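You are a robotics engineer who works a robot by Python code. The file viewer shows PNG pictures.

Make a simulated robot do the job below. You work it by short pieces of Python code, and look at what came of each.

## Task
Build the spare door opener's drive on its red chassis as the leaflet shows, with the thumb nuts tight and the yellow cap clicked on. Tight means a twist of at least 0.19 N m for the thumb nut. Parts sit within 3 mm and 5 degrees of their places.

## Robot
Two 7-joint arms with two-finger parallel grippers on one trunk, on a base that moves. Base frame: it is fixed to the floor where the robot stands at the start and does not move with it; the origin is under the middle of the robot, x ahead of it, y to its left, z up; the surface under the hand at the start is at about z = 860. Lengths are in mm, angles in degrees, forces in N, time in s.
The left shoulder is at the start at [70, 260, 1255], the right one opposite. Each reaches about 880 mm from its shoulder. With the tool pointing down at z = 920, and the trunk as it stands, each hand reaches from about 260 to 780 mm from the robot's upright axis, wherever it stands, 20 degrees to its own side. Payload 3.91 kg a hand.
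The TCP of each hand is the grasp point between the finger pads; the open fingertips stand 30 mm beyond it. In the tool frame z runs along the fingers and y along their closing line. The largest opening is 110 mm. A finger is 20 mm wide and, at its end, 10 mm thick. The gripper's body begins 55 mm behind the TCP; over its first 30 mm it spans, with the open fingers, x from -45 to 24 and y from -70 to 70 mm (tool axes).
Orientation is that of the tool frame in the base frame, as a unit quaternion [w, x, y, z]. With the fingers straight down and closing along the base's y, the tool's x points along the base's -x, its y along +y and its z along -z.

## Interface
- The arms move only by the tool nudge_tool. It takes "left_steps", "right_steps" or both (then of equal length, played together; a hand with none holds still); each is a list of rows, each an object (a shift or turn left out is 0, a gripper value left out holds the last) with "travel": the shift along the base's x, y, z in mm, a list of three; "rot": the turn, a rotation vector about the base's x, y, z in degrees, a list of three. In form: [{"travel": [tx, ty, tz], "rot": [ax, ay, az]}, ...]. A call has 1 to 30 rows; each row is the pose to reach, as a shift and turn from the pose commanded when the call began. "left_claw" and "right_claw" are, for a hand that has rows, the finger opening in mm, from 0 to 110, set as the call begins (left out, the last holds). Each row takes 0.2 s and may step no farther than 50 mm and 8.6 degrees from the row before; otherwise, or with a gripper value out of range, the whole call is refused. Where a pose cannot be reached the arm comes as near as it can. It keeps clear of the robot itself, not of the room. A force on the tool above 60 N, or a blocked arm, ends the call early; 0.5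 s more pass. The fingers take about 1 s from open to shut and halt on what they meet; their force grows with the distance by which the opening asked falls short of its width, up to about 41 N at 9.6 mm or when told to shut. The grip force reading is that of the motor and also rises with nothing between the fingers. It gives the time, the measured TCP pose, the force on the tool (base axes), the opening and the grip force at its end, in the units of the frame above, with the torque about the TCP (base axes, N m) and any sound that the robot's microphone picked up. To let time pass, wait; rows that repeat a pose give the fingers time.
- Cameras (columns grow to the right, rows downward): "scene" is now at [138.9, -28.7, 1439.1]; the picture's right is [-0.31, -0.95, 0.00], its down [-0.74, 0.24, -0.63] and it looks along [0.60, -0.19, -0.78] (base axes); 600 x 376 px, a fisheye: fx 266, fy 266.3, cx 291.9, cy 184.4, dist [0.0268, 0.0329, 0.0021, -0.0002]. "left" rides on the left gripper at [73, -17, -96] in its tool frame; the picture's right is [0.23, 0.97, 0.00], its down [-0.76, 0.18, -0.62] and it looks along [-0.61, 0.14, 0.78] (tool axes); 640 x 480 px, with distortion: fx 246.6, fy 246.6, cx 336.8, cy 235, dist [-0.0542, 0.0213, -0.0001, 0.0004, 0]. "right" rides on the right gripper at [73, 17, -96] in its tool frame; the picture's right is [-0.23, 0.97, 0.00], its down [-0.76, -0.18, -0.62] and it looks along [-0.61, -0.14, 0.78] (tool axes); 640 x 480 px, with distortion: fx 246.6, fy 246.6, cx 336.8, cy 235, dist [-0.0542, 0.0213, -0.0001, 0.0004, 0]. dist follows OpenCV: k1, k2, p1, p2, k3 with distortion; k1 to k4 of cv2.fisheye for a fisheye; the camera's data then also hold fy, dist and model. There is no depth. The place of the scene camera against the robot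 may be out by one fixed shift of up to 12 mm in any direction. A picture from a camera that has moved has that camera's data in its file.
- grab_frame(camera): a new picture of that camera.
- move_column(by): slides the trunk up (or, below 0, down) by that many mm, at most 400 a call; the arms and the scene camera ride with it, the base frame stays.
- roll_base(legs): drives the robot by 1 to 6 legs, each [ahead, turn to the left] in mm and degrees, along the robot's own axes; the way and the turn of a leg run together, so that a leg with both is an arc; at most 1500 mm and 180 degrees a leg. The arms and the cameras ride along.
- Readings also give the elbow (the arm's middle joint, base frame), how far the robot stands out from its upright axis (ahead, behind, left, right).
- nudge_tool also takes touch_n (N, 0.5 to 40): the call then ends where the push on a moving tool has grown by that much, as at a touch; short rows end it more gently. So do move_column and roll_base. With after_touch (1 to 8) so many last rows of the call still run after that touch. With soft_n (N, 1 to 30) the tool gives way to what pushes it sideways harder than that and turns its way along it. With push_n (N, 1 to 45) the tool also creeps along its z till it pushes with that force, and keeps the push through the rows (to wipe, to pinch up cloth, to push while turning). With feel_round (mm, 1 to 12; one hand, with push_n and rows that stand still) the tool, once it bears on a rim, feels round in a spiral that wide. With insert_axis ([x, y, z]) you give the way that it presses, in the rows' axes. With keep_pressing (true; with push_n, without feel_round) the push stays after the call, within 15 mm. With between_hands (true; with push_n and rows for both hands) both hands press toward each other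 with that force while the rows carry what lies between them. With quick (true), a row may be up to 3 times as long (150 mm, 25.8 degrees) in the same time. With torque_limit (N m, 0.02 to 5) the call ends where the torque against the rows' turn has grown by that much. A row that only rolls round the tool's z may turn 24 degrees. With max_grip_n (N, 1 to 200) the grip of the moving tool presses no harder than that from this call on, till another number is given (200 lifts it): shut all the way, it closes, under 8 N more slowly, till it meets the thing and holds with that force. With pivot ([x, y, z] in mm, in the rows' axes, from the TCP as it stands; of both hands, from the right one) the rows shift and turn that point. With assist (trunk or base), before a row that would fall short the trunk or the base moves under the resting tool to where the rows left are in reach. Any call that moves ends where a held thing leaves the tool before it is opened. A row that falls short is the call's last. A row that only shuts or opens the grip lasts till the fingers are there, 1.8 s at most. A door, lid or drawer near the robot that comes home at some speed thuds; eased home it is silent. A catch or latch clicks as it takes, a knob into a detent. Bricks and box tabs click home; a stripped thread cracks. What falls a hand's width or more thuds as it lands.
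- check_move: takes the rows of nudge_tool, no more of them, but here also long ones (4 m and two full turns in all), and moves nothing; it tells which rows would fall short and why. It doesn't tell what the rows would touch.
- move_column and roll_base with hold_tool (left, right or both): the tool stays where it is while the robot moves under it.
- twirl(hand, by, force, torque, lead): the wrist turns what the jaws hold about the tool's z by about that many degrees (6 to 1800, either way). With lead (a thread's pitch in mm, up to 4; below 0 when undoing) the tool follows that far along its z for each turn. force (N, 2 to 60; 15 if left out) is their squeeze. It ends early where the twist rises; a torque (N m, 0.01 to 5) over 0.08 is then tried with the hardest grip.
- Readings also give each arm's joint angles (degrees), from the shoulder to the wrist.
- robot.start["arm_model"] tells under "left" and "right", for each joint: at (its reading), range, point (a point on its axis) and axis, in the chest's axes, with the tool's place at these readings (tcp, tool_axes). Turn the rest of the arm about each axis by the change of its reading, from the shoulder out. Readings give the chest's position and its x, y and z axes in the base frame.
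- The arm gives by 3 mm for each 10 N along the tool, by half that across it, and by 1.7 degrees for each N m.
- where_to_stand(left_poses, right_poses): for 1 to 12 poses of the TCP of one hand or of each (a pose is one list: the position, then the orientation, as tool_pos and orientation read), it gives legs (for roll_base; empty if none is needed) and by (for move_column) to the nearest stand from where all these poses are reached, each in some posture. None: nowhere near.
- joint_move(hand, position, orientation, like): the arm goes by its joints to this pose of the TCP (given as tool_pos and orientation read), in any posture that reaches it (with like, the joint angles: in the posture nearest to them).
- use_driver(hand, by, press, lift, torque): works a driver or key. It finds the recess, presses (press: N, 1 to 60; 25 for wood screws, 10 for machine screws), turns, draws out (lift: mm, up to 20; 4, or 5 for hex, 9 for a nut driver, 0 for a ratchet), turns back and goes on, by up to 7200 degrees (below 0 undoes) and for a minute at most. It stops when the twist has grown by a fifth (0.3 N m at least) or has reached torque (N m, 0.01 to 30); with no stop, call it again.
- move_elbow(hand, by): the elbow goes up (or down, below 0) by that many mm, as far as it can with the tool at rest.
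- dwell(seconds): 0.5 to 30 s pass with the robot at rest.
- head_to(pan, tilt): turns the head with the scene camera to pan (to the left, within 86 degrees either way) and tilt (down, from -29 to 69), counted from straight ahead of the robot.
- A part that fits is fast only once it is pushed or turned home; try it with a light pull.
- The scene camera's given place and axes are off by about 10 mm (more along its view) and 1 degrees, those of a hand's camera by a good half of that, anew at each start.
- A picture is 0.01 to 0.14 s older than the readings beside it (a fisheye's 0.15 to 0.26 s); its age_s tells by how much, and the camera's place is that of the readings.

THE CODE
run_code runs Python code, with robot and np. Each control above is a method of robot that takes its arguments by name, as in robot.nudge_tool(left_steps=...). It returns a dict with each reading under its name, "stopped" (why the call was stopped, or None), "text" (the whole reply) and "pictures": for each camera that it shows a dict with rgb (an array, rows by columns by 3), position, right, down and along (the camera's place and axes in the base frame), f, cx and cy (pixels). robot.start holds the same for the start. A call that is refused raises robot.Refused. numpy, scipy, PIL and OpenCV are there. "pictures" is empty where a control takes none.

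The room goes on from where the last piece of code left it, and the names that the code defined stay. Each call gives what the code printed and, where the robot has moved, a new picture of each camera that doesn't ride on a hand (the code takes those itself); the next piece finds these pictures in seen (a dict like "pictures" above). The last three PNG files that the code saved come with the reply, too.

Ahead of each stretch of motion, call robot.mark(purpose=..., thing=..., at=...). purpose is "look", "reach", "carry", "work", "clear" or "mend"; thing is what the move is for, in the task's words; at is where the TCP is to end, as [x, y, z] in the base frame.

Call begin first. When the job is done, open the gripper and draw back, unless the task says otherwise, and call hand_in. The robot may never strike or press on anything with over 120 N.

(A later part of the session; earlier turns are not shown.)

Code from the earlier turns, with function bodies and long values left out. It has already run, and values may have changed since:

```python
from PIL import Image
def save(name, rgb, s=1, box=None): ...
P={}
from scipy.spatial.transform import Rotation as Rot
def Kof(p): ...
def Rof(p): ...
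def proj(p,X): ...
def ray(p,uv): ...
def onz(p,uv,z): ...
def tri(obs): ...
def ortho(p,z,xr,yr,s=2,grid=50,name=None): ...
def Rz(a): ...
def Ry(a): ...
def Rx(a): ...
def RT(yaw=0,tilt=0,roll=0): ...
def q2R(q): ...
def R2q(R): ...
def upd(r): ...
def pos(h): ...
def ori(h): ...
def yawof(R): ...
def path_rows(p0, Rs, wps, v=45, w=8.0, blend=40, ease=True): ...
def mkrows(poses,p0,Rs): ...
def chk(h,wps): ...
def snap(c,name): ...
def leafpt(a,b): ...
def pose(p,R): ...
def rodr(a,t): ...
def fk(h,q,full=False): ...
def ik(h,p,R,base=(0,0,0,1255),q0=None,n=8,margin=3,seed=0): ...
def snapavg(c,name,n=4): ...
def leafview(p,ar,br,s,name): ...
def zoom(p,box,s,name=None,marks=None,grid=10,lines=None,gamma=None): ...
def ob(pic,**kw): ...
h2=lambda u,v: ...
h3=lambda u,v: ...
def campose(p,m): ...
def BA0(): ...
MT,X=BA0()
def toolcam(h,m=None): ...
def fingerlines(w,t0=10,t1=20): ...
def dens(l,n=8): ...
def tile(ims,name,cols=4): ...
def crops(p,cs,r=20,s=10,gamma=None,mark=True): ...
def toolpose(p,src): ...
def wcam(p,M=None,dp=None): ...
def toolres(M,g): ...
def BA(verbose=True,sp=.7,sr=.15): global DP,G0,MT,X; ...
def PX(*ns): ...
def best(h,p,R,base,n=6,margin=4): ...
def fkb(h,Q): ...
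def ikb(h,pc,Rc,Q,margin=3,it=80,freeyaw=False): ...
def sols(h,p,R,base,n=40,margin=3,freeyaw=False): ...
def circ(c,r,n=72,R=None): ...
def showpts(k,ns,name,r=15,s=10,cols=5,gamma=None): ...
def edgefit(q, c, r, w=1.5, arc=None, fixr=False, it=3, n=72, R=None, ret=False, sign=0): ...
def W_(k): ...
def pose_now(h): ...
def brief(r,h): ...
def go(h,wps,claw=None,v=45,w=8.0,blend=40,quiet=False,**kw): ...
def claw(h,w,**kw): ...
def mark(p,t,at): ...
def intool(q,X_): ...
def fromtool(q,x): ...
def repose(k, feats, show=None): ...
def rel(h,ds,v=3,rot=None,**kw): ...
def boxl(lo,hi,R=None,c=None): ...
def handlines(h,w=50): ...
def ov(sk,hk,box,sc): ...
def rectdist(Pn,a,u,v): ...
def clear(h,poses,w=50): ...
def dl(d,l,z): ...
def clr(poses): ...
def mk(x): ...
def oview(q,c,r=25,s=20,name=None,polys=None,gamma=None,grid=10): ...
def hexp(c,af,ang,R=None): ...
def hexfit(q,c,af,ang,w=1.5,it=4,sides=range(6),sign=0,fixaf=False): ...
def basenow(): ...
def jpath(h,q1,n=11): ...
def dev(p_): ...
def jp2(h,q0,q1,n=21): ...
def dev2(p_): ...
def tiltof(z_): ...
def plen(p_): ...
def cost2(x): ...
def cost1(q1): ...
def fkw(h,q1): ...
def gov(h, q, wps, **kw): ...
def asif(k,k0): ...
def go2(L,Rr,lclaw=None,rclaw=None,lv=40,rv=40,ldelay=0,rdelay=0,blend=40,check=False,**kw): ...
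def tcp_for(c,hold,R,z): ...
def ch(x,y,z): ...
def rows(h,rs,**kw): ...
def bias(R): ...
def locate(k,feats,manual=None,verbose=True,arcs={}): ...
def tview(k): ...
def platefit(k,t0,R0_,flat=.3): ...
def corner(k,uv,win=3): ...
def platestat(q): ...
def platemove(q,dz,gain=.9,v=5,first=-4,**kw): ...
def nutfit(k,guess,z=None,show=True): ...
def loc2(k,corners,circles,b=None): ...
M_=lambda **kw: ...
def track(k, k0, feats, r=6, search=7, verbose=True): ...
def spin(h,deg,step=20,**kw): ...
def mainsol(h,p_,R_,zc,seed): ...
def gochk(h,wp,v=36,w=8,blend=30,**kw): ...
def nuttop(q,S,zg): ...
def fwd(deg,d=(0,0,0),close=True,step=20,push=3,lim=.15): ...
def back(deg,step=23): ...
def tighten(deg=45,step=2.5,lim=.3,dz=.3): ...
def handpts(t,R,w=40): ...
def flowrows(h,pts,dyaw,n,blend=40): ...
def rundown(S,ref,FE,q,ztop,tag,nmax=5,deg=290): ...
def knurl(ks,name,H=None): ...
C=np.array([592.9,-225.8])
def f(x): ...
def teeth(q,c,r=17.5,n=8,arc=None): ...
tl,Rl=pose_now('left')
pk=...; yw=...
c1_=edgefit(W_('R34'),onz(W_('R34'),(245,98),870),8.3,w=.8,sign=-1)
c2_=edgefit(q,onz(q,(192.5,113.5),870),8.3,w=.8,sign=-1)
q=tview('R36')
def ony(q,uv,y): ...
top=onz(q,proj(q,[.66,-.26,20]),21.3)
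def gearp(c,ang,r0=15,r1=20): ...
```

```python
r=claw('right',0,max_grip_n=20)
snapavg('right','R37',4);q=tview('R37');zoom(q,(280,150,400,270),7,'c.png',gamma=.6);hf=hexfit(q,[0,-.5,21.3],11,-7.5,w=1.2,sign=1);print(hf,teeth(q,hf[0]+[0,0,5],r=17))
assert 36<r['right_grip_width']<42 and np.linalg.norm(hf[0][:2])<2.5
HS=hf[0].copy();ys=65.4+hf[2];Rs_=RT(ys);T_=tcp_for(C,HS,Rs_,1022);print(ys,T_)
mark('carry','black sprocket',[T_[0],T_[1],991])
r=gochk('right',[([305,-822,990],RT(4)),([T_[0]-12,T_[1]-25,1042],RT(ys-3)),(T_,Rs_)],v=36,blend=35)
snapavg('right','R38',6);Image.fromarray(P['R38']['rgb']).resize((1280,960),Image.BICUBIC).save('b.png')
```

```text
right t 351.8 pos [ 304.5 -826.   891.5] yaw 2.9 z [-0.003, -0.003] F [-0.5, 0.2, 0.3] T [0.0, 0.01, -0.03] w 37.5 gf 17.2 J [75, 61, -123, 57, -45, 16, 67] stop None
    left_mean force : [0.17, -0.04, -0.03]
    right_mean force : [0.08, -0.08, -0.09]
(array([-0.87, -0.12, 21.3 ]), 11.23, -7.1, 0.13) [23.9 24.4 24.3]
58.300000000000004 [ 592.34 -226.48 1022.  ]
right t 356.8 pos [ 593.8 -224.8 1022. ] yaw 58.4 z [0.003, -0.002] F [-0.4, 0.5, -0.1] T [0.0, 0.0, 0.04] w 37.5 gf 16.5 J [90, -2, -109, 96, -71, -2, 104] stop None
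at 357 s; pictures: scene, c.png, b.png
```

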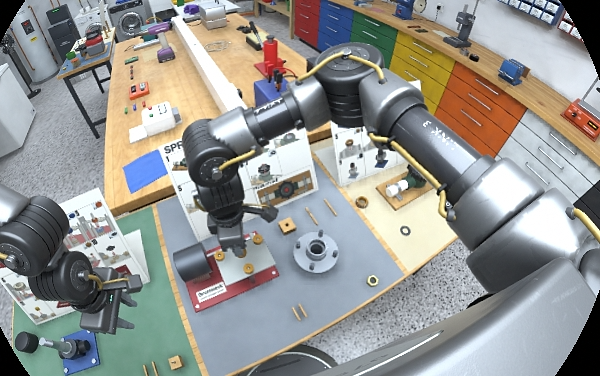

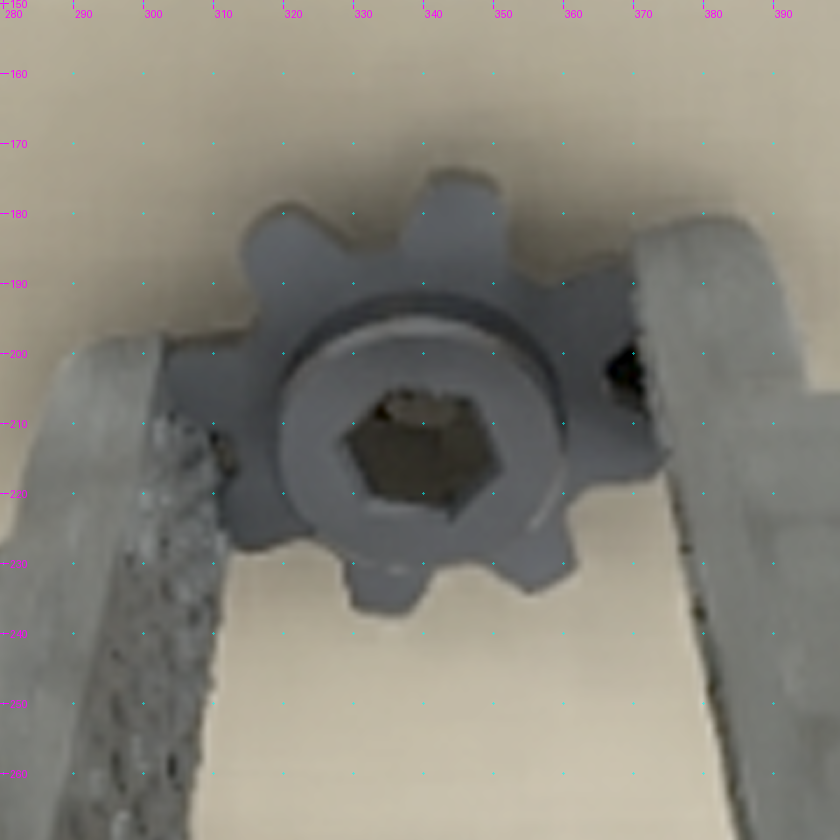

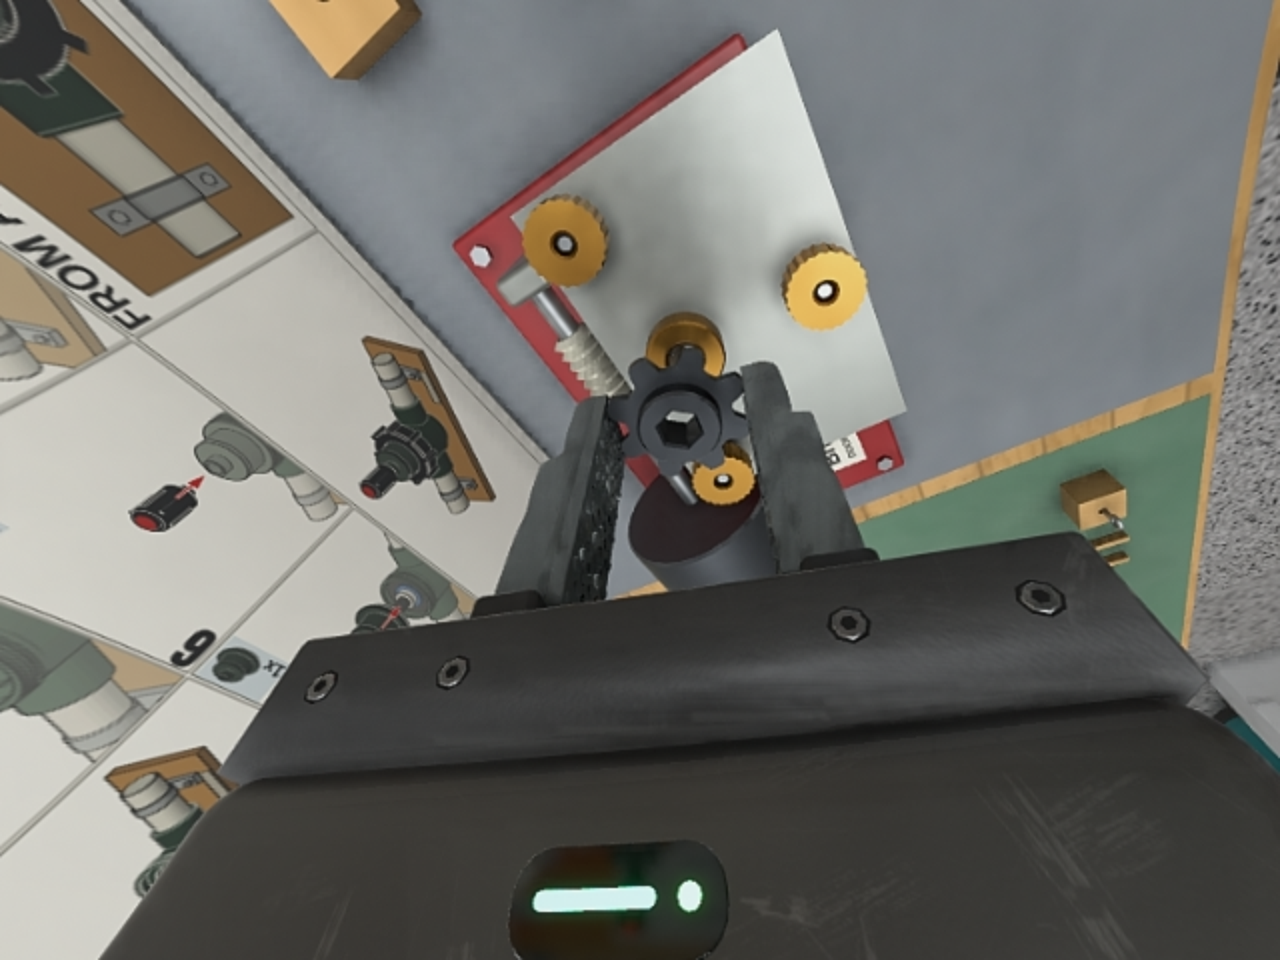

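```python
k='R38'
q=locate(k,['sF','sR','sL','bBR'],manual=M_(c3=corner(k,(389,15)),c1=corner(k,(453,205.5)),sF=(412.5,145.3),sR=(282.5,121.8),sL=(361.3,239.7)))
hf=hexfit(tview(k),HS,11,-7.5,w=.9,sign=1,sides=[1,2,3,4]);print(hf)
oc=edgefit(tview(k),HS,11.2,w=.8,arc=[(-70,70)],sign=-1,fixr=True);print(oc)
print('bottom at',q['T'][0]+q['T'][1]@(HS+[0,0,12]),'C',C,'yaw',yawof(Rot.from_matrix(q['T'][1])))
print('boss',edgefit(q,X['pb'],13.5,w=1,arc=[(130,340)],fixr=True))
zoom(tview(k),(290,145,400,260),8,'c.png',gamma=.6,lines=[proj(tview(k),hexp(HS,11.2,-7.1)),proj(q,circ(X['pb'],13.5)),proj(q,circ(X['pb'],6.7)),proj(tview(k),gearp(HS+[0,0,4.5],22.7,r1=20.5))])
```

```text
R38 dp [ 0.7  -1.85 -1.06 -0.09  0.03 -0.11] true tcp [ 594.51 -226.67 1020.9 ] res {'c3': [0.0, -0.1], 'c1': [-0.1, 0.1], 'sF': [-0.3, 0.2], 'sR': [0.2, 0.0], 'sL': [0.3, -0.1], 'bBR': [-0.1, -0.1]}
(array([-1.33, -0.58, 21.3 ]), 12.3, -7.9, 0.05)
(array([ 0.08, -0.08, 21.3 ]), 11.2, 0.13)
bottom at [ 595.15 -226.1   987.6 ] C [ 592.9 -225.8] yaw 58.27521497620725
boss (array([ 593.38, -225.06,  957.6 ]), 13.5, 0.19)
at 357 s; pictures: c.png
```

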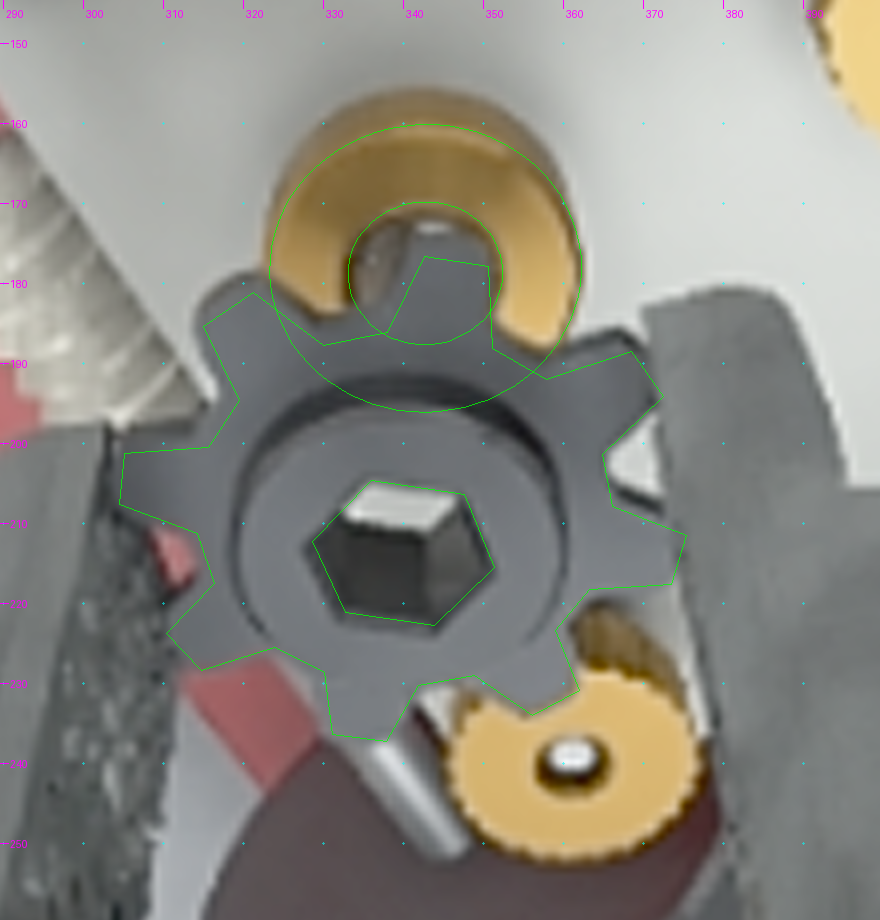

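```python
HS=np.array([-.6,-.35,21.3]);C2=np.array([593.1,-225.65]);FR_=['c3','c1','sF','sR','bBR','c4']
def sperr(q): b=q['T'][0]+q['T'][1]@(HS+[0,0,12]);return C2-b[:2],b[2]
e_,zb=sperr(q);print(e_,zb)
mark('carry','black sprocket',[592.5,-226,991])
r=rel('right',[np.r_[e_*.9,-5],np.r_[e_*.9,-13]],v=3,blend=2,touch_n=4)
snapavg('right','R39');q=track('R39','R38',FR_);e_,zb=sperr(q);print(e_,zb)
if not r['stopped'] and np.linalg.norm(e_)<1.6:
    r=rel('right',[np.r_[e_*.8,-1.2],np.r_[e_*.8,956.8-zb]],v=2.5,blend=.5,touch_n=5)
    snapavg('right','R40');q=track('R40','R38',FR_);e_,zb=sperr(q);print(e_,zb)
zoom(q,(260,120,440,270),6,'c.png',gamma=.6)
```

```text
[-2.1  0.8] 987.6003550998287
right t 358.4 pos [ 591.4 -224.1 1009.2] yaw 58.3 z [0.002, -0.002] F [-0.7, 0.7, -0.8] T [0.02, -0.03, 0.0] w 37.5 gf 16.9 J [89, -2, -110, 95, -70, -3, 104] stop None
R39 dp [ 0.11 -1.54 -0.51 -0.04  0.02  0.04] true tcp [ 591.53 -225.67 1008.69] res {'c3': [-0.0, 0.1], 'c1': [0.1, -0.0], 'sF': [-0.0, -0.1], 'sR': [0.1, 0.1], 'bBR': [-0.0, -0.1], 'c4': [-0.1, 0.0]}
[ 0.91 -0.23] 975.3885112133505
right t 361.0 pos [ 592.2 -223.2  993.5] yaw 58.3 z [0.002, -0.002] F [0.2, -0.9, 0.4] T [-0.02, 0.0, -0.03] w 37.5 gf 16.7 J [87, -2, -111, 93, -69, -4, 102] stop stopped in row 9 (right hand): the force on the tool changed by as much as was asked; the commanded pose now lies on the row's line, as far along as the tool got
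    stopped in row 9 (right hand) : the force on the tool changed by as much as was asked; the commanded pose now lies on the row's line, as far along as the tool got
R40 dp [ 0.05 -2.34 -1.07 -0.01  0.02 -0.02] true tcp [ 592.27 -225.57  992.43] res {'c3': [-0.0, 0.1], 'c1': [0.0, 0.0], 'sF': [0.0, -0.1], 'sR': [0.2, 0.1], 'bBR': [0.0, -0.1], 'c4': [-0.2, -0.1]}
[ 0.16 -0.33] 959.1303451965871
at 361 s; pictures: scene, c.png
```

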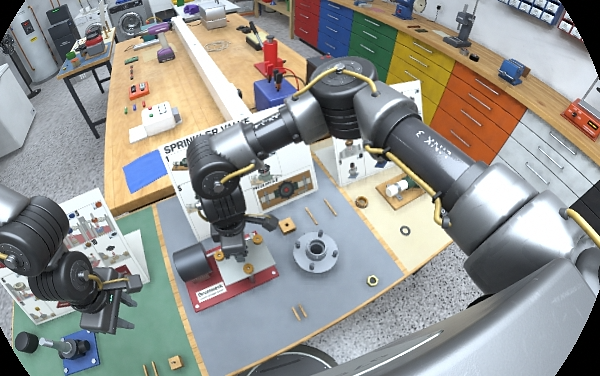

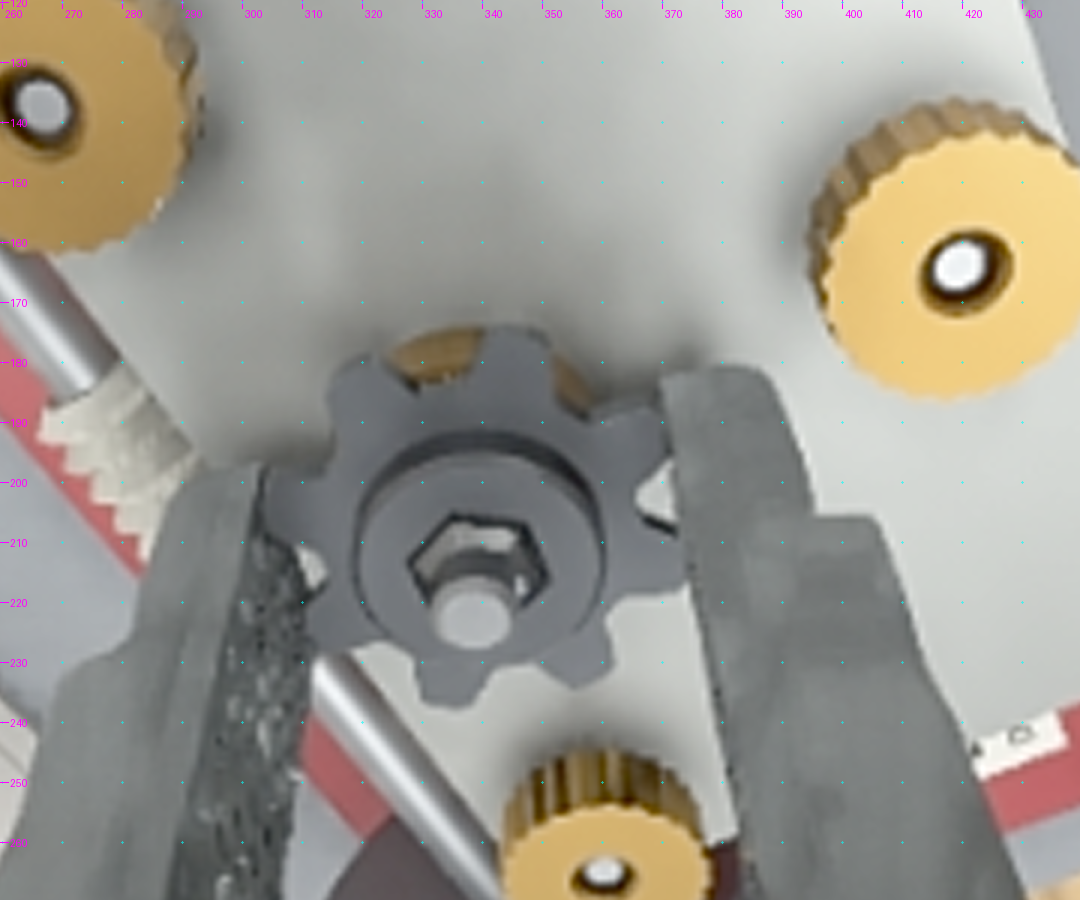

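```python
t,R=pose_now('right');Rc=RT(0)
wp=[(t+[0,0,52],R),([262,-850,1000],RT(3)),([243.5,-891,965],Rc),([243.5,-891,912],Rc)]
ps=[(t,R)]+path_rows(t,R,wp,36,8,25);rs=mkrows(ps,t,R);print(len(rs),[p.round().tolist() for p,_ in ps[:5]])
rr=robot.check_move(right_steps=rs);print(rr['text'])
if 'every row is in reach' in rr:
    mark('clear','black sprocket',t+[0,0,52])
    r=claw('right',44)
    mark('reach','yellow cap',[243.5,-891,892.5])
    r=rows('right',rs[1:])
    snapavg('right','R41',6);q=W_('R41');Image.fromarray(P['R41']['rgb']).resize((1280,960),Image.BICUBIC).save('b.png')
```

```text
27 [[592.0, -223.0, 993.0], [592.0, -223.0, 1011.0], [589.0, -229.0, 1039.0], [576.0, -254.0, 1043.0], [560.0, -285.0, 1041.0]]
every row is in reach
right t 361.7 pos [ 591.9 -223.9  992.8] yaw 58.3 z [0.004, -0.001] F [0.1, -0.3, 0.2] T [-0.01, -0.03, 0.02] w 44.4 gf 0.0 J [87, -2, -111, 94, -69, -5, 103] stop None
    left_mean force : [0.2, -0.04, -0.26]
    right_mean force : [0.16, 0.43, 0.3]
right t 367.4 pos [ 243.  -893.5  913.4] yaw 0.2 z [0.003, 0.008] F [0.0, 0.3, 1.3] T [0.0, -0.02, -0.03] w 44.4 gf 0.1 J [70, 60, -125, 35, -46, 33, 57] stop None
at 367 s; pictures: scene, b.png
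```

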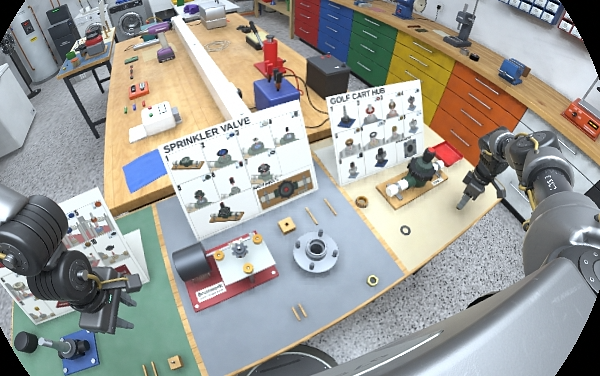

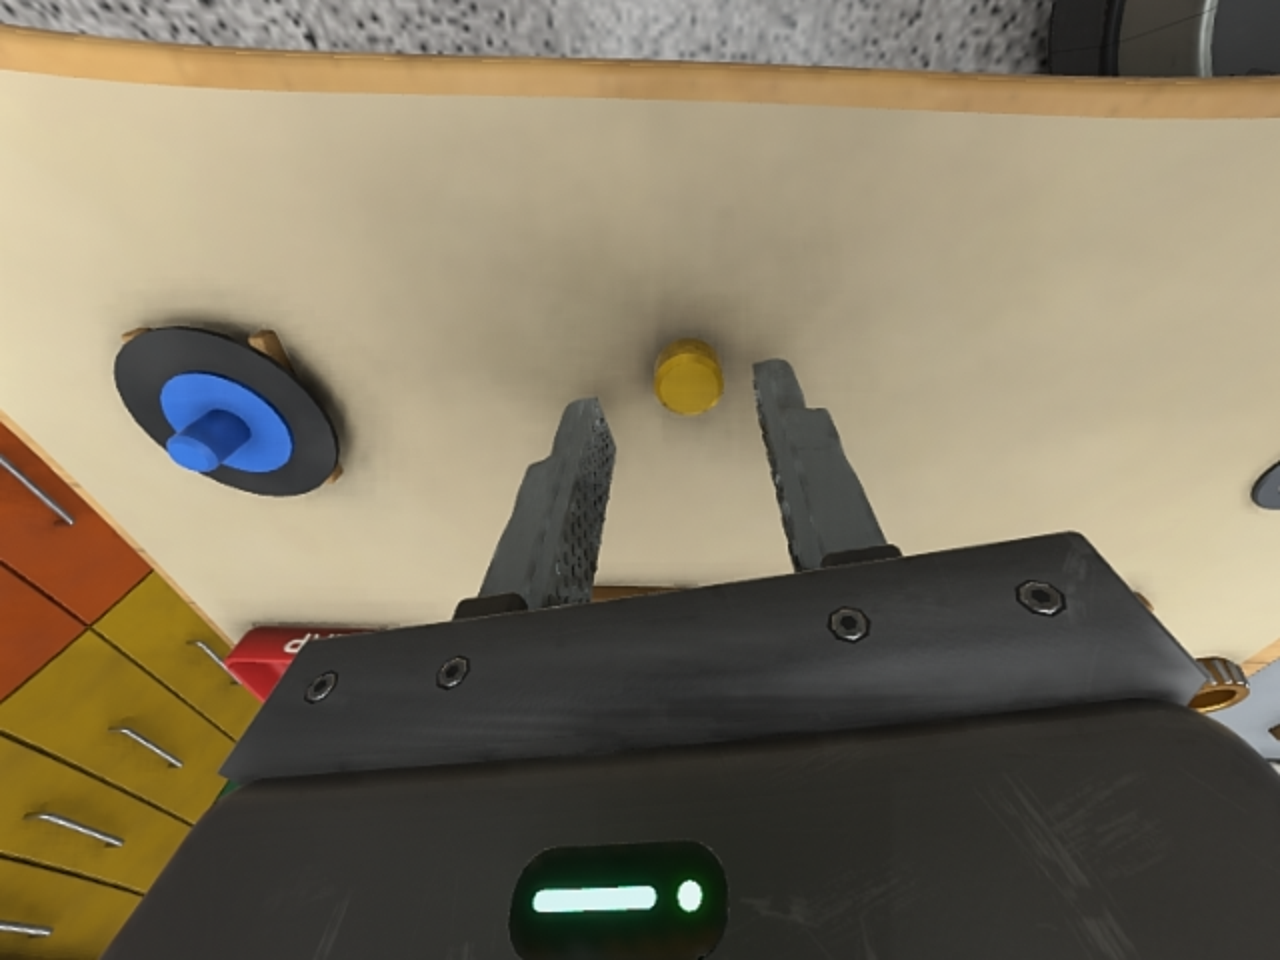

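```python
g=onz(q,(344.3,192.5),870);c3_=edgefit(q,g,9.0,w=.6,sign=-1);print(c3_)
print(tri([(W_('R34'),proj(W_('R34'),c1_[0])),(W_('R35'),proj(W_('R35'),c2_[0])),(q,proj(q,c3_[0]))]))
cc=c3_[0]
a=zoom(q,(320,160,370,215),12,gamma=.7,lines=[proj(q,circ(cc,9)),proj(q,circ(cc-[0,0,2],11)),proj(q,circ(cc-[0,0,12],11))])
q2=W_('R35');cc=c2_[0]
b=zoom(q2,(165,80,230,140),10,gamma=.7,lines=[proj(q2,circ(cc,9)),proj(q2,circ(cc-[0,0,2],11)),proj(q2,circ(cc-[0,0,12],11))])
tile([a,b],'a.png',2)
```

```text
(array([ 244.14, -890.62,  870.  ]), 9.05, 0.08)
(array([ 243.55, -890.5 ,  870.87]), [array([0.4, 0.3]), array([-0.7, -0.3]), array([ 0. , -0.2])])
at 367 s; pictures: a.png
```

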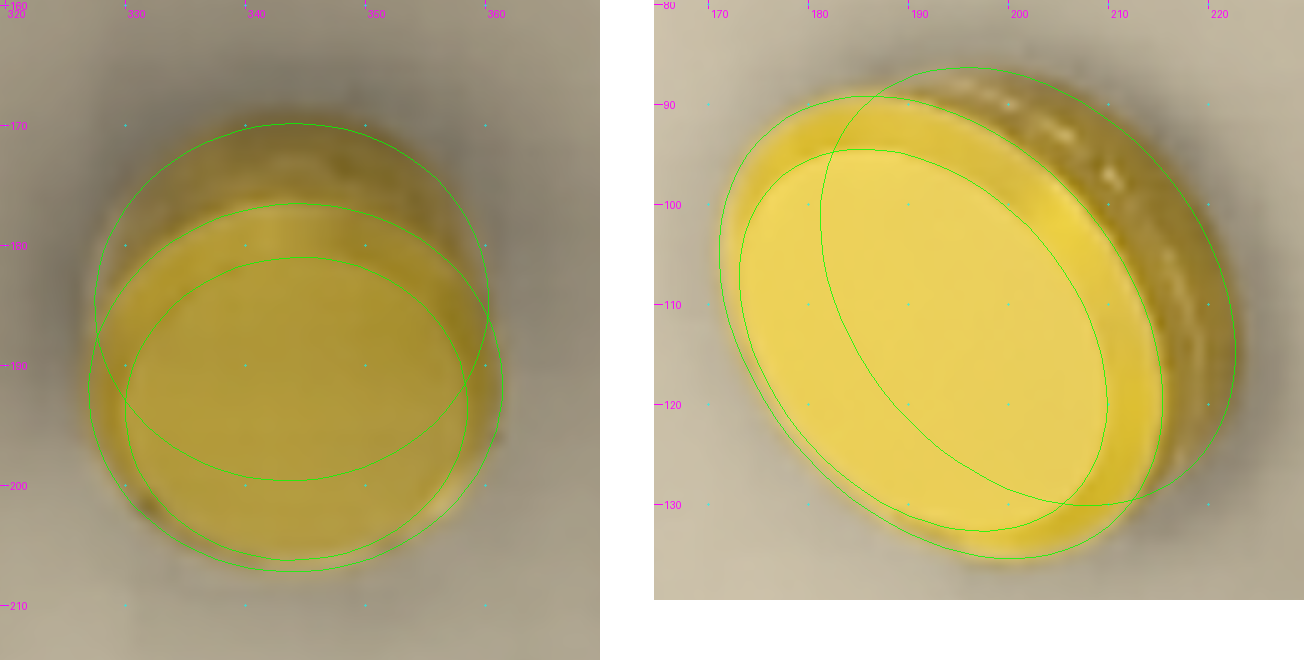

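```python
mark('reach','yellow cap',[243.6,-890.2,892])
r=go('right',[([243.6,-890.3,900],Rc),([243.6,-890.3,892],Rc)],v=4.5,blend=3,touch_n=3.5)
snapavg('right','R42',4);q=tview('R42')
def capfit(k,d=21.2):
    q=tview(k);im=q['rgb'].astype(float);m=((im[...,0]+im[...,1])/2-im[...,2]>.5*(im[...,0]+im[...,1])/2)&(im[...,1]>.72*im[...,0]);m[:185]=0;m[240:]=0;m[:,:315]=0;m[:,365:]=0
    v,u=np.nonzero(m);g=onz(q,(u.mean(),np.percentile(v,99.5)-15),d+2)
    a=edgefit(q,g,11,w=1.2,arc=[(120,240),(-40,40)],fixr=True);b=edgefit(q,a[0]-[0,0,2],9,w=.6,fixr=True);print(k,a,b)
    return a[0]-[0,0,2],zoom(q,(300,170,380,245),9,gamma=.7,lines=[proj(q,circ(a[0]-[0,0,2],9)),proj(q,circ(a[0],11)),proj(q,circ(a[0]+[0,0,11],11))])
c,im=capfit('R42');im.save('c.png');assert np.linalg.norm(c[:2])<2.2 and not r['stopped']
r=claw('right',0,max_grip_n=200);assert 19<r['right_grip_width']<24
Rk=RT(58.3);T_=tcp_for(C2,c,Rk,1022)
mark('carry','yellow cap',[T_[0],T_[1],1006])
r=gochk('right',[([244,-887,975],RT(2)),([T_[0]-14,T_[1]-25,1042],RT(55)),(T_+[-.7,1,0],Rk)],v=36,blend=35)
snapavg('right','R43',6);Image.fromarray(P['R43']['rgb']).resize((1280,960),Image.BICUBIC).save('b.png')
```

```text
right t 369.1 pos [ 244.5 -889.4  890.4] yaw -0.3 z [0.001, -0.005] F [-0.5, 0.3, 0.2] T [0.01, 0.0, 0.01] w 44.4 gf 0.1 J [66, 58, -123, 32, -44, 33, 59] stop None
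R42 (array([-0.33, -1.04, 23.2 ]), 11.0, 0.13) (array([-0.52, -1.02, 21.2 ]), 9.0, 0.1)
right t 369.9 pos [ 245.  -889.3  890.9] yaw -0.3 z [0.001, -0.005] F [-0.2, -0.4, 0.7] T [0.01, 0.02, 0.01] w 21.0 gf 40.5 J [66, 58, -123, 32, -44, 33, 59] stop None
    left_mean force : [0.05, -0.05, 0.26]
    right_mean force : [-0.19, -0.51, 0.04]
right t 375.4 pos [ 589.9 -225.8 1022.8] yaw 58.6 z [0.003, -0.002] F [0.3, 0.3, -0.1] T [0.02, 0.0, 0.01] w 21.0 gf 41.0 J [92, -2, -112, 97, -68, -1, 106] stop None
at 375 s; pictures: scene, c.png, b.png
```

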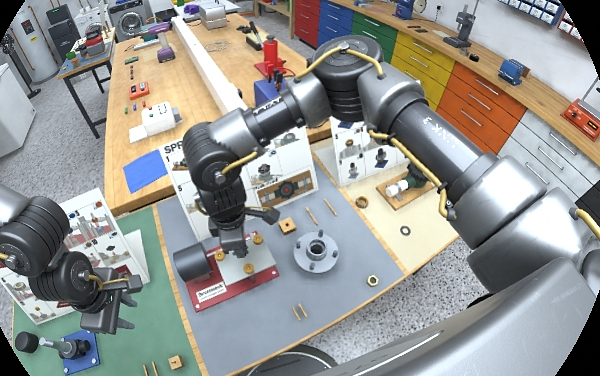

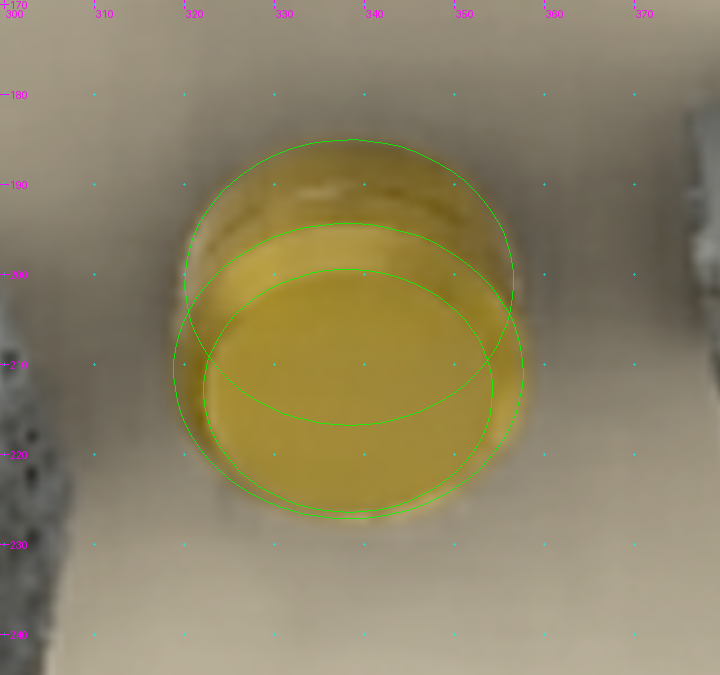

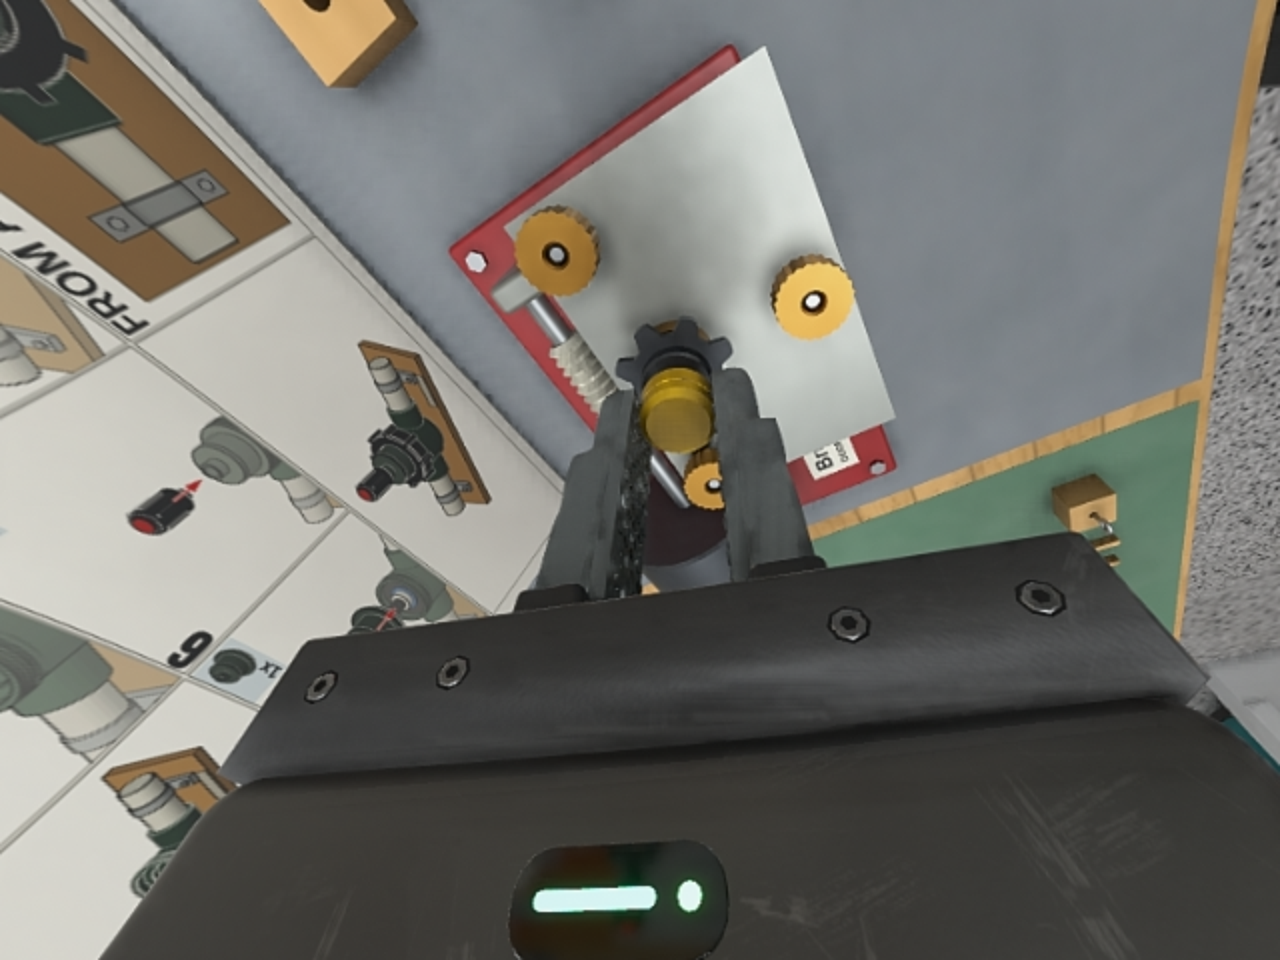

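```python
q=track('R43','R38',FR_);c,im=capfit('R43',20.8);im.save('c.png')
HC=c.copy();print('cap bottom',q['T'][0]+q['T'][1]@(HC+[0,0,13]))
zoom(q,(295,145,385,235),9,'a.png',gamma=.6,lines=[proj(q,gearp([C2[0],C2[1],966],58.3-22.7,r1=20.5)),proj(q,circ([C2[0],C2[1],970.3],11.3))])
```

```text
R43 dp [ 0.06 -0.95 -1.33 -0.05  0.01 -0.07] true tcp [ 589.94 -226.78 1021.45] res {'c3': [0.1, -0.0], 'c1': [-0.1, -0.0], 'sF': [0.0, 0.0], 'sR': [-0.0, -0.1], 'bBR': [-0.1, -0.1], 'c4': [0.1, 0.2]}
R43 (array([-7.05, -2.48, 22.8 ]), 11.0, 0.26) (array([-6.76, -1.16, 20.8 ]), 9.0, 0.22)
cap bottom [ 595.84 -222.16  987.65]
at 375 s; pictures: c.png, a.png
```

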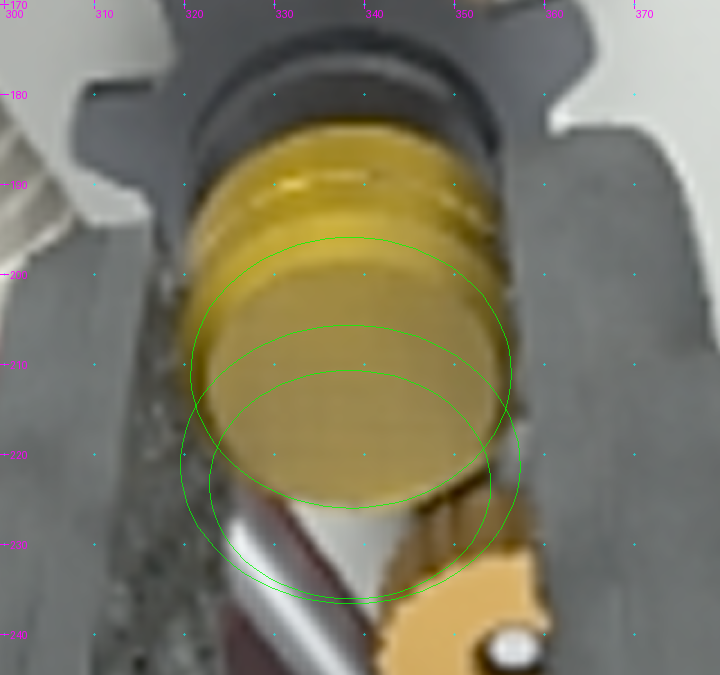

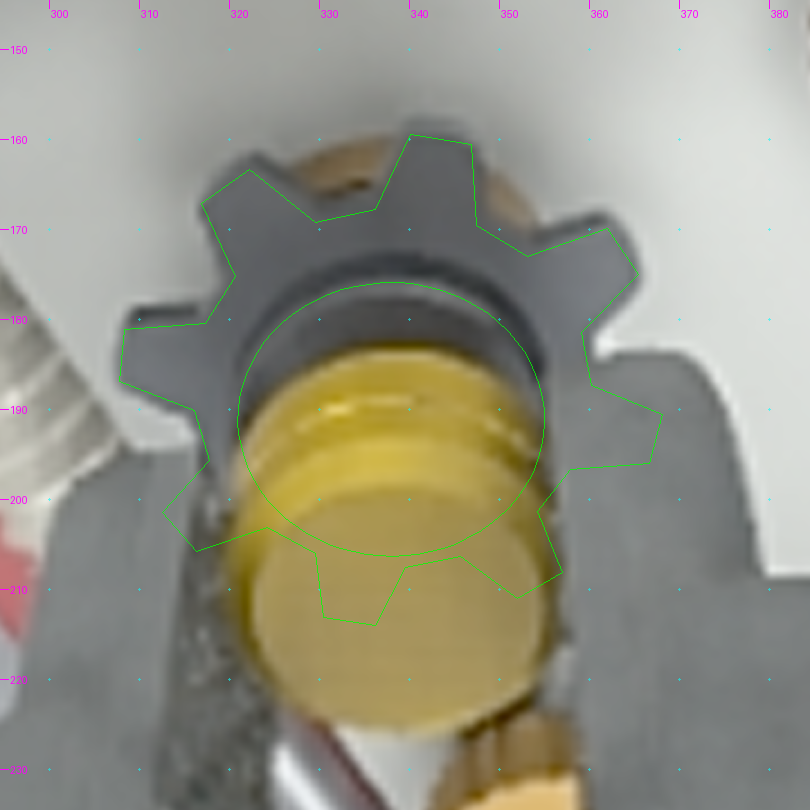

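```python
def capfit(k,g):
    q=tview(k);b=edgefit(q,g,9,w=.8,fixr=True,arc=[(-110,110)]);a=edgefit(q,b[0]+[0,0,13],11,w=.8,arc=[(-45,35)],fixr=True,sign=-1);print(k,b,a);c=b[0]
    return c,zoom(q,(300,170,380,245),9,gamma=.7,lines=[proj(q,circ(c,9)),proj(q,circ(c+[0,0,2],11)),proj(q,circ(c+[0,0,13],11))])
for d in (20,21,22,23): print(onz(tview('R43'),(338.7,211.7),d))
c,im=capfit('R43',onz(tview('R43'),(338.7,211.7),21));im.save('c.png')
c42,_=capfit('R42',[-.4,-1,21.2])
```

```text
[ 1.54 -0.32 20.  ]
[ 0.91 -0.47 21.  ]
[ 0.29 -0.63 22.  ]
[-0.34 -0.78 23.  ]
R43 (array([ 0.45, -0.6 , 21.  ]), 9.0, 0.04) (array([ 0.75, -0.56, 34.  ]), 11.0, 0.04)
R42 (array([-0.45, -1.03, 21.2 ]), 9.0, 0.05) (array([-1.13, -2.19, 34.2 ]), 11.0, 0.12)
at 375 s; pictures: c.png
```

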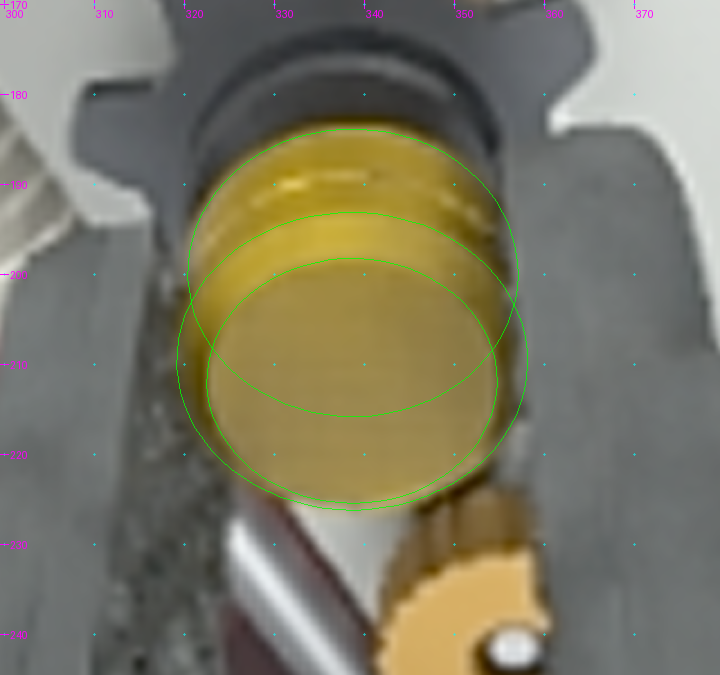

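```python
HC=np.array([.6,-.55,20.8])
def cperr(q): b=q['T'][0]+q['T'][1]@(HC+[0,0,13]);return C2-b[:2],b[2]
e_,zb=cperr(q);print(e_,zb)
mark('carry','yellow cap',[593,-225,1006])
r=rel('right',[np.r_[e_*.9,-3],np.r_[e_*.9,981.8-zb]],v=2.5,blend=1.5,touch_n=4)
snapavg('right','R44');q=track('R44','R38',FR_);e_,zb=cperr(q);print(e_,zb)
if not r['stopped'] and np.linalg.norm(e_)<1.8:
    r=rel('right',[np.r_[e_*.8,-.8],np.r_[e_*.8,971-zb]],v=1.5,blend=.4,touch_n=4)
    snapavg('right','R45');q=track('R45','R38',FR_);e_,zb=cperr(q);print(e_,zb)
zoom(q,(260,120,440,270),6,'c.png',gamma=.6)
```

```text
[2.9  2.02] 987.6508830920293
right t 376.7 pos [ 590.6 -223.3 1014. ] yaw 58.6 z [0.001, -0.002] F [-0.2, -0.3, -0.9] T [0.01, 0.02, 0.03] w 21.0 gf 40.5 J [91, -3, -112, 96, -68, -1, 105] stop None
R44 dp [ 1.63 -0.99  0.49 -0.   -0.02 -0.07] true tcp [ 592.27 -224.3  1014.49] res {'c3': [-0.1, 0.0], 'c1': [0.0, 0.0], 'sF': [0.1, 0.1], 'sR': [0.2, -0.1], 'bBR': [-0.0, 0.0], 'c4': [-0.1, -0.1]}
[ 0.64 -0.47] 980.69310098132
right t 378.8 pos [ 594.4 -222.7 1007.3] yaw 58.5 z [0.002, -0.003] F [-0.4, 0.2, 0.0] T [0.0, 0.03, -0.01] w 21.0 gf 41.1 J [90, -3, -113, 95, -67, -2, 104] stop stopped in row 8 (right hand): the force on the tool changed by as much as was asked; the commanded pose now lies on the row's line, as far along as the tool got
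    stopped in row 8 (right hand) : the force on the tool changed by as much as was asked; the commanded pose now lies on the row's line, as far along as the tool got
R45 dp [-0.37 -1.72  0.66 -0.01  0.03 -0.02] true tcp [ 594.07 -224.45 1008.01] res {'c3': [0.0, 0.1], 'c1': [0.2, -0.0], 'sF': [-0.1, -0.0], 'sR': [0.1, 0.1], 'bBR': [0.0, -0.1], 'c4': [-0.3, -0.2]}
[-1.18 -0.29] 974.2107548954083
at 379 s; pictures: scene, c.png
```

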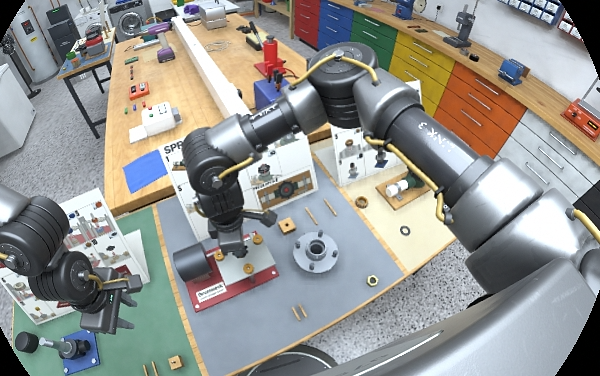

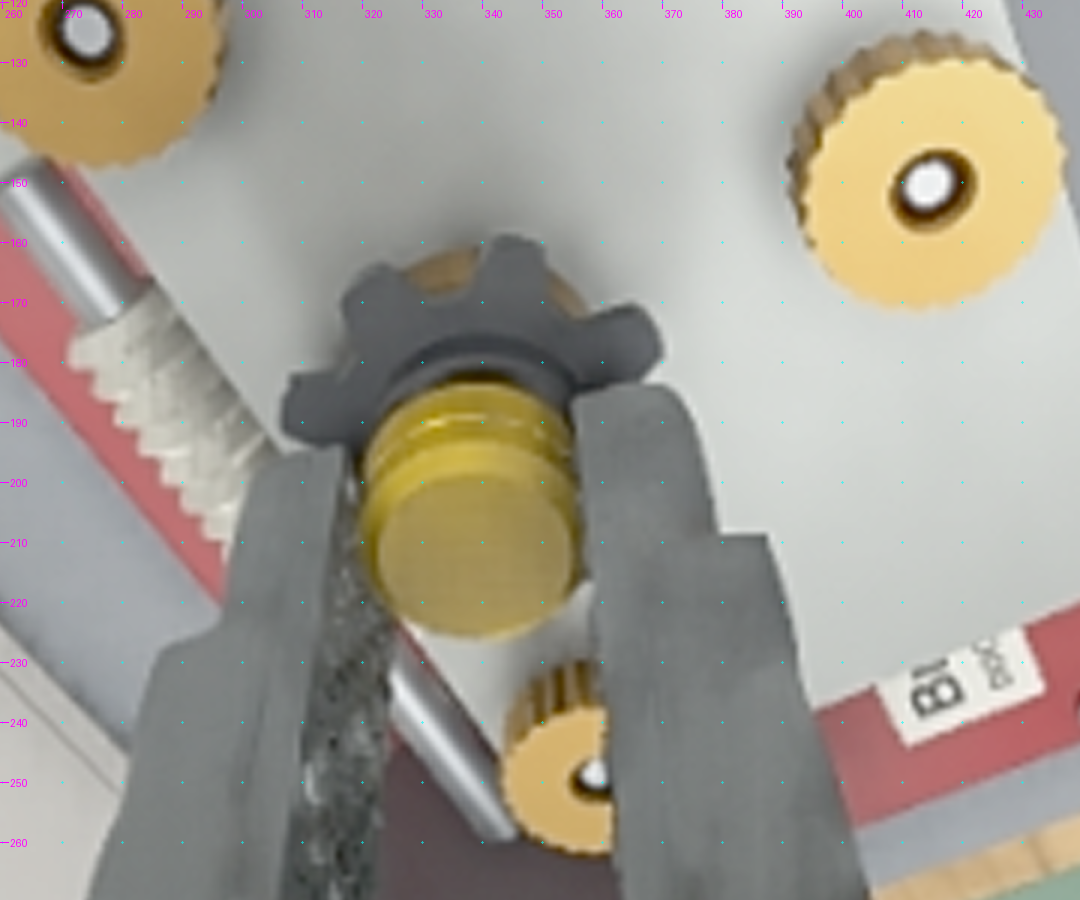

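```python
mark('work','yellow cap',[593,-224.7,1004.5])
r=rows('right',[{'travel':[-1.0,-.25,0]}]*7,push_n=25)
print([ (k,v) for k,v in r.items() if 'sound' in k or 'heard' in k])
snapavg('right','R46');q=track('R46','R38',FR_);print(cperr(q));c,im=capfit('R46',HC)
zoom(q,(260,120,440,270),6,'c.png',gamma=.6)
```

```text
right t 380.3 pos [ 593.1 -222.2 1007.9] yaw 58.6 z [0.008, -0.002] F [0.3, -1.6, 25.0] T [0.0, 0.07, -0.01] w 21.0 gf 40.9 J [90, -3, -113, 95, -67, -2, 104] stop None
    left_mean force : [0.09, 0.21, -0.13]
    right_mean force : [0.39, -1.01, 23.12]
    heard : snap
[('heard', 'snap')]
R46 dp [-0.03 -2.14 -1.13 -0.04  0.03 -0.11] true tcp [ 593.09 -224.33 1006.77] res {'c3': [-0.0, 0.2], 'c1': [0.1, -0.0], 'sF': [-0.0, -0.0], 'sR': [0.2, 0.1], 'bBR': [-0.0, -0.1], 'c4': [-0.3, -0.3]}
(array([-0.4 , -0.42]), np.float64(972.9728852548458))
R46 (array([ 0.57, -0.59, 20.8 ]), 9.0, 0.04) (array([ 0.81, -0.63, 33.8 ]), 11.0, 0.06)
at 380 s; pictures: scene, c.png
```

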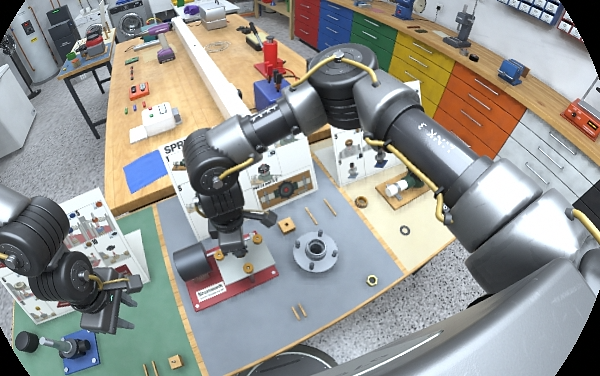

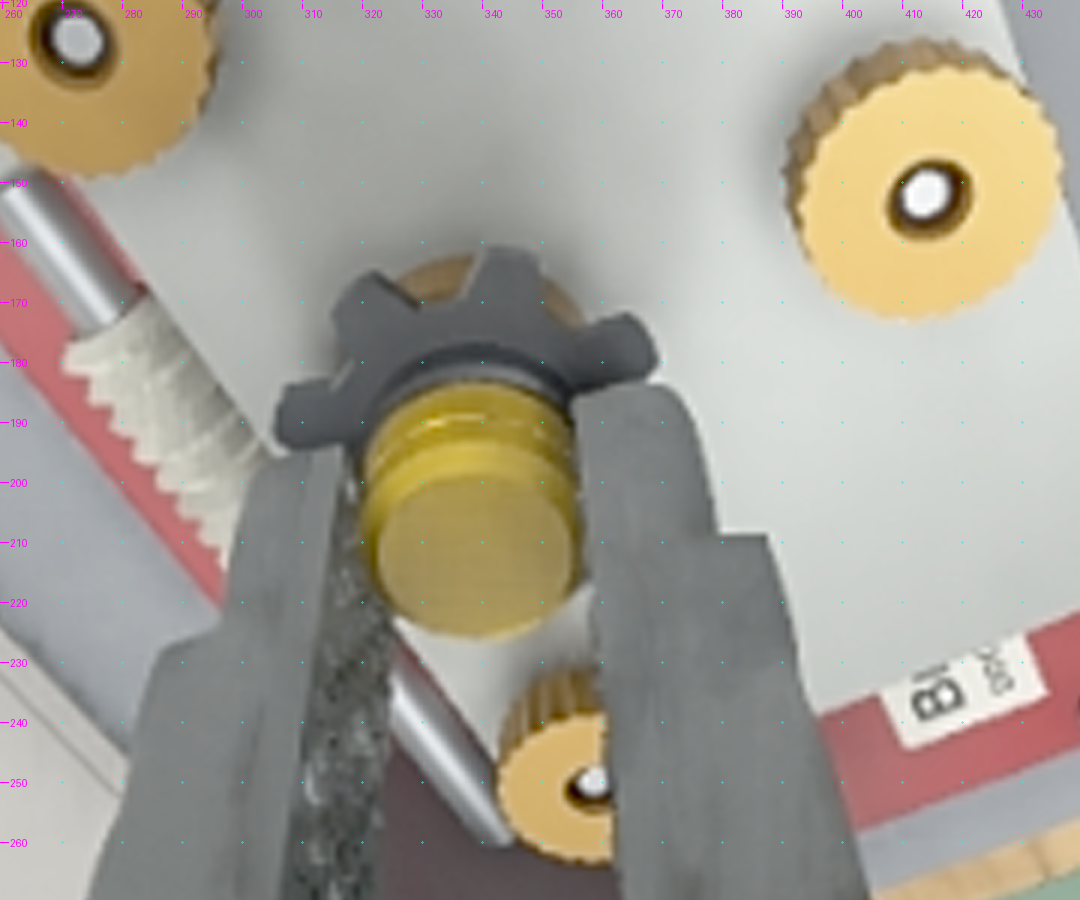

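```python
r=upd(robot.dwell(seconds=0.5));brief(r,'right');Fz=r['right_mean force'][2]
mark('work','yellow cap',[593,-224.5,1009])
if Fz<4:
    r=rows('right',[{'travel':[0,0,z]} for z in (.8,1.6,2.4,3.2,4.0,4.5)],touch_n=4+max(Fz,0))
else:
    z1=Fz*.3+2.5
    r=rows('right',[{'travel':[0,0,float(z)]} for z in np.r_[np.linspace(0,z1,6)[1:],z1,z1]])
snapavg('right','R47');q=track('R47','R38',FR_);print(cperr(q));c,im=capfit('R47',HC)
zoom(q,(260,120,440,270),6,'c.png',gamma=.6)
```

```text
right t 380.8 pos [ 593.1 -222.2 1007.9] yaw 58.6 z [0.008, -0.002] F [0.0, -1.0, 25.5] T [-0.01, 0.05, 0.01] w 21.0 gf 40.4 J [90, -3, -113, 95, -67, -2, 104] stop None
    left_mean force : [0.04, 0.21, 0.5]
    right_mean force : [-0.12, -0.94, 25.12]
right t 382.3 pos [ 593.4 -223.9 1007.3] yaw 58.6 z [0.003, -0.002] F [1.3, 2.1, 0.7] T [0.07, -0.08, -0.02] w 21.0 gf 40.6 J [90, -3, -113, 95, -67, -2, 104] stop None
    left_mean force : [0.15, -0.31, -0.14]
    right_mean force : [0.31, 1.06, -0.12]
R47 dp [-0.09 -0.96 -0.47  0.07  0.05 -0.04] true tcp [ 593.29 -224.89 1006.81] res {'c3': [-0.1, 0.1], 'c1': [0.2, -0.0], 'sF': [-0.1, 0.1], 'sR': [0.2, -0.0], 'bBR': [0.1, -0.0], 'c4': [-0.3, -0.2]}
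(array([-0.42,  0.05]), np.float64(973.0145324635619))
R47 (array([ 0.57, -0.58, 20.8 ]), 9.0, 0.04) (array([ 0.85, -0.79, 33.8 ]), 11.0, 0.04)
at 382 s; pictures: scene, c.png
```

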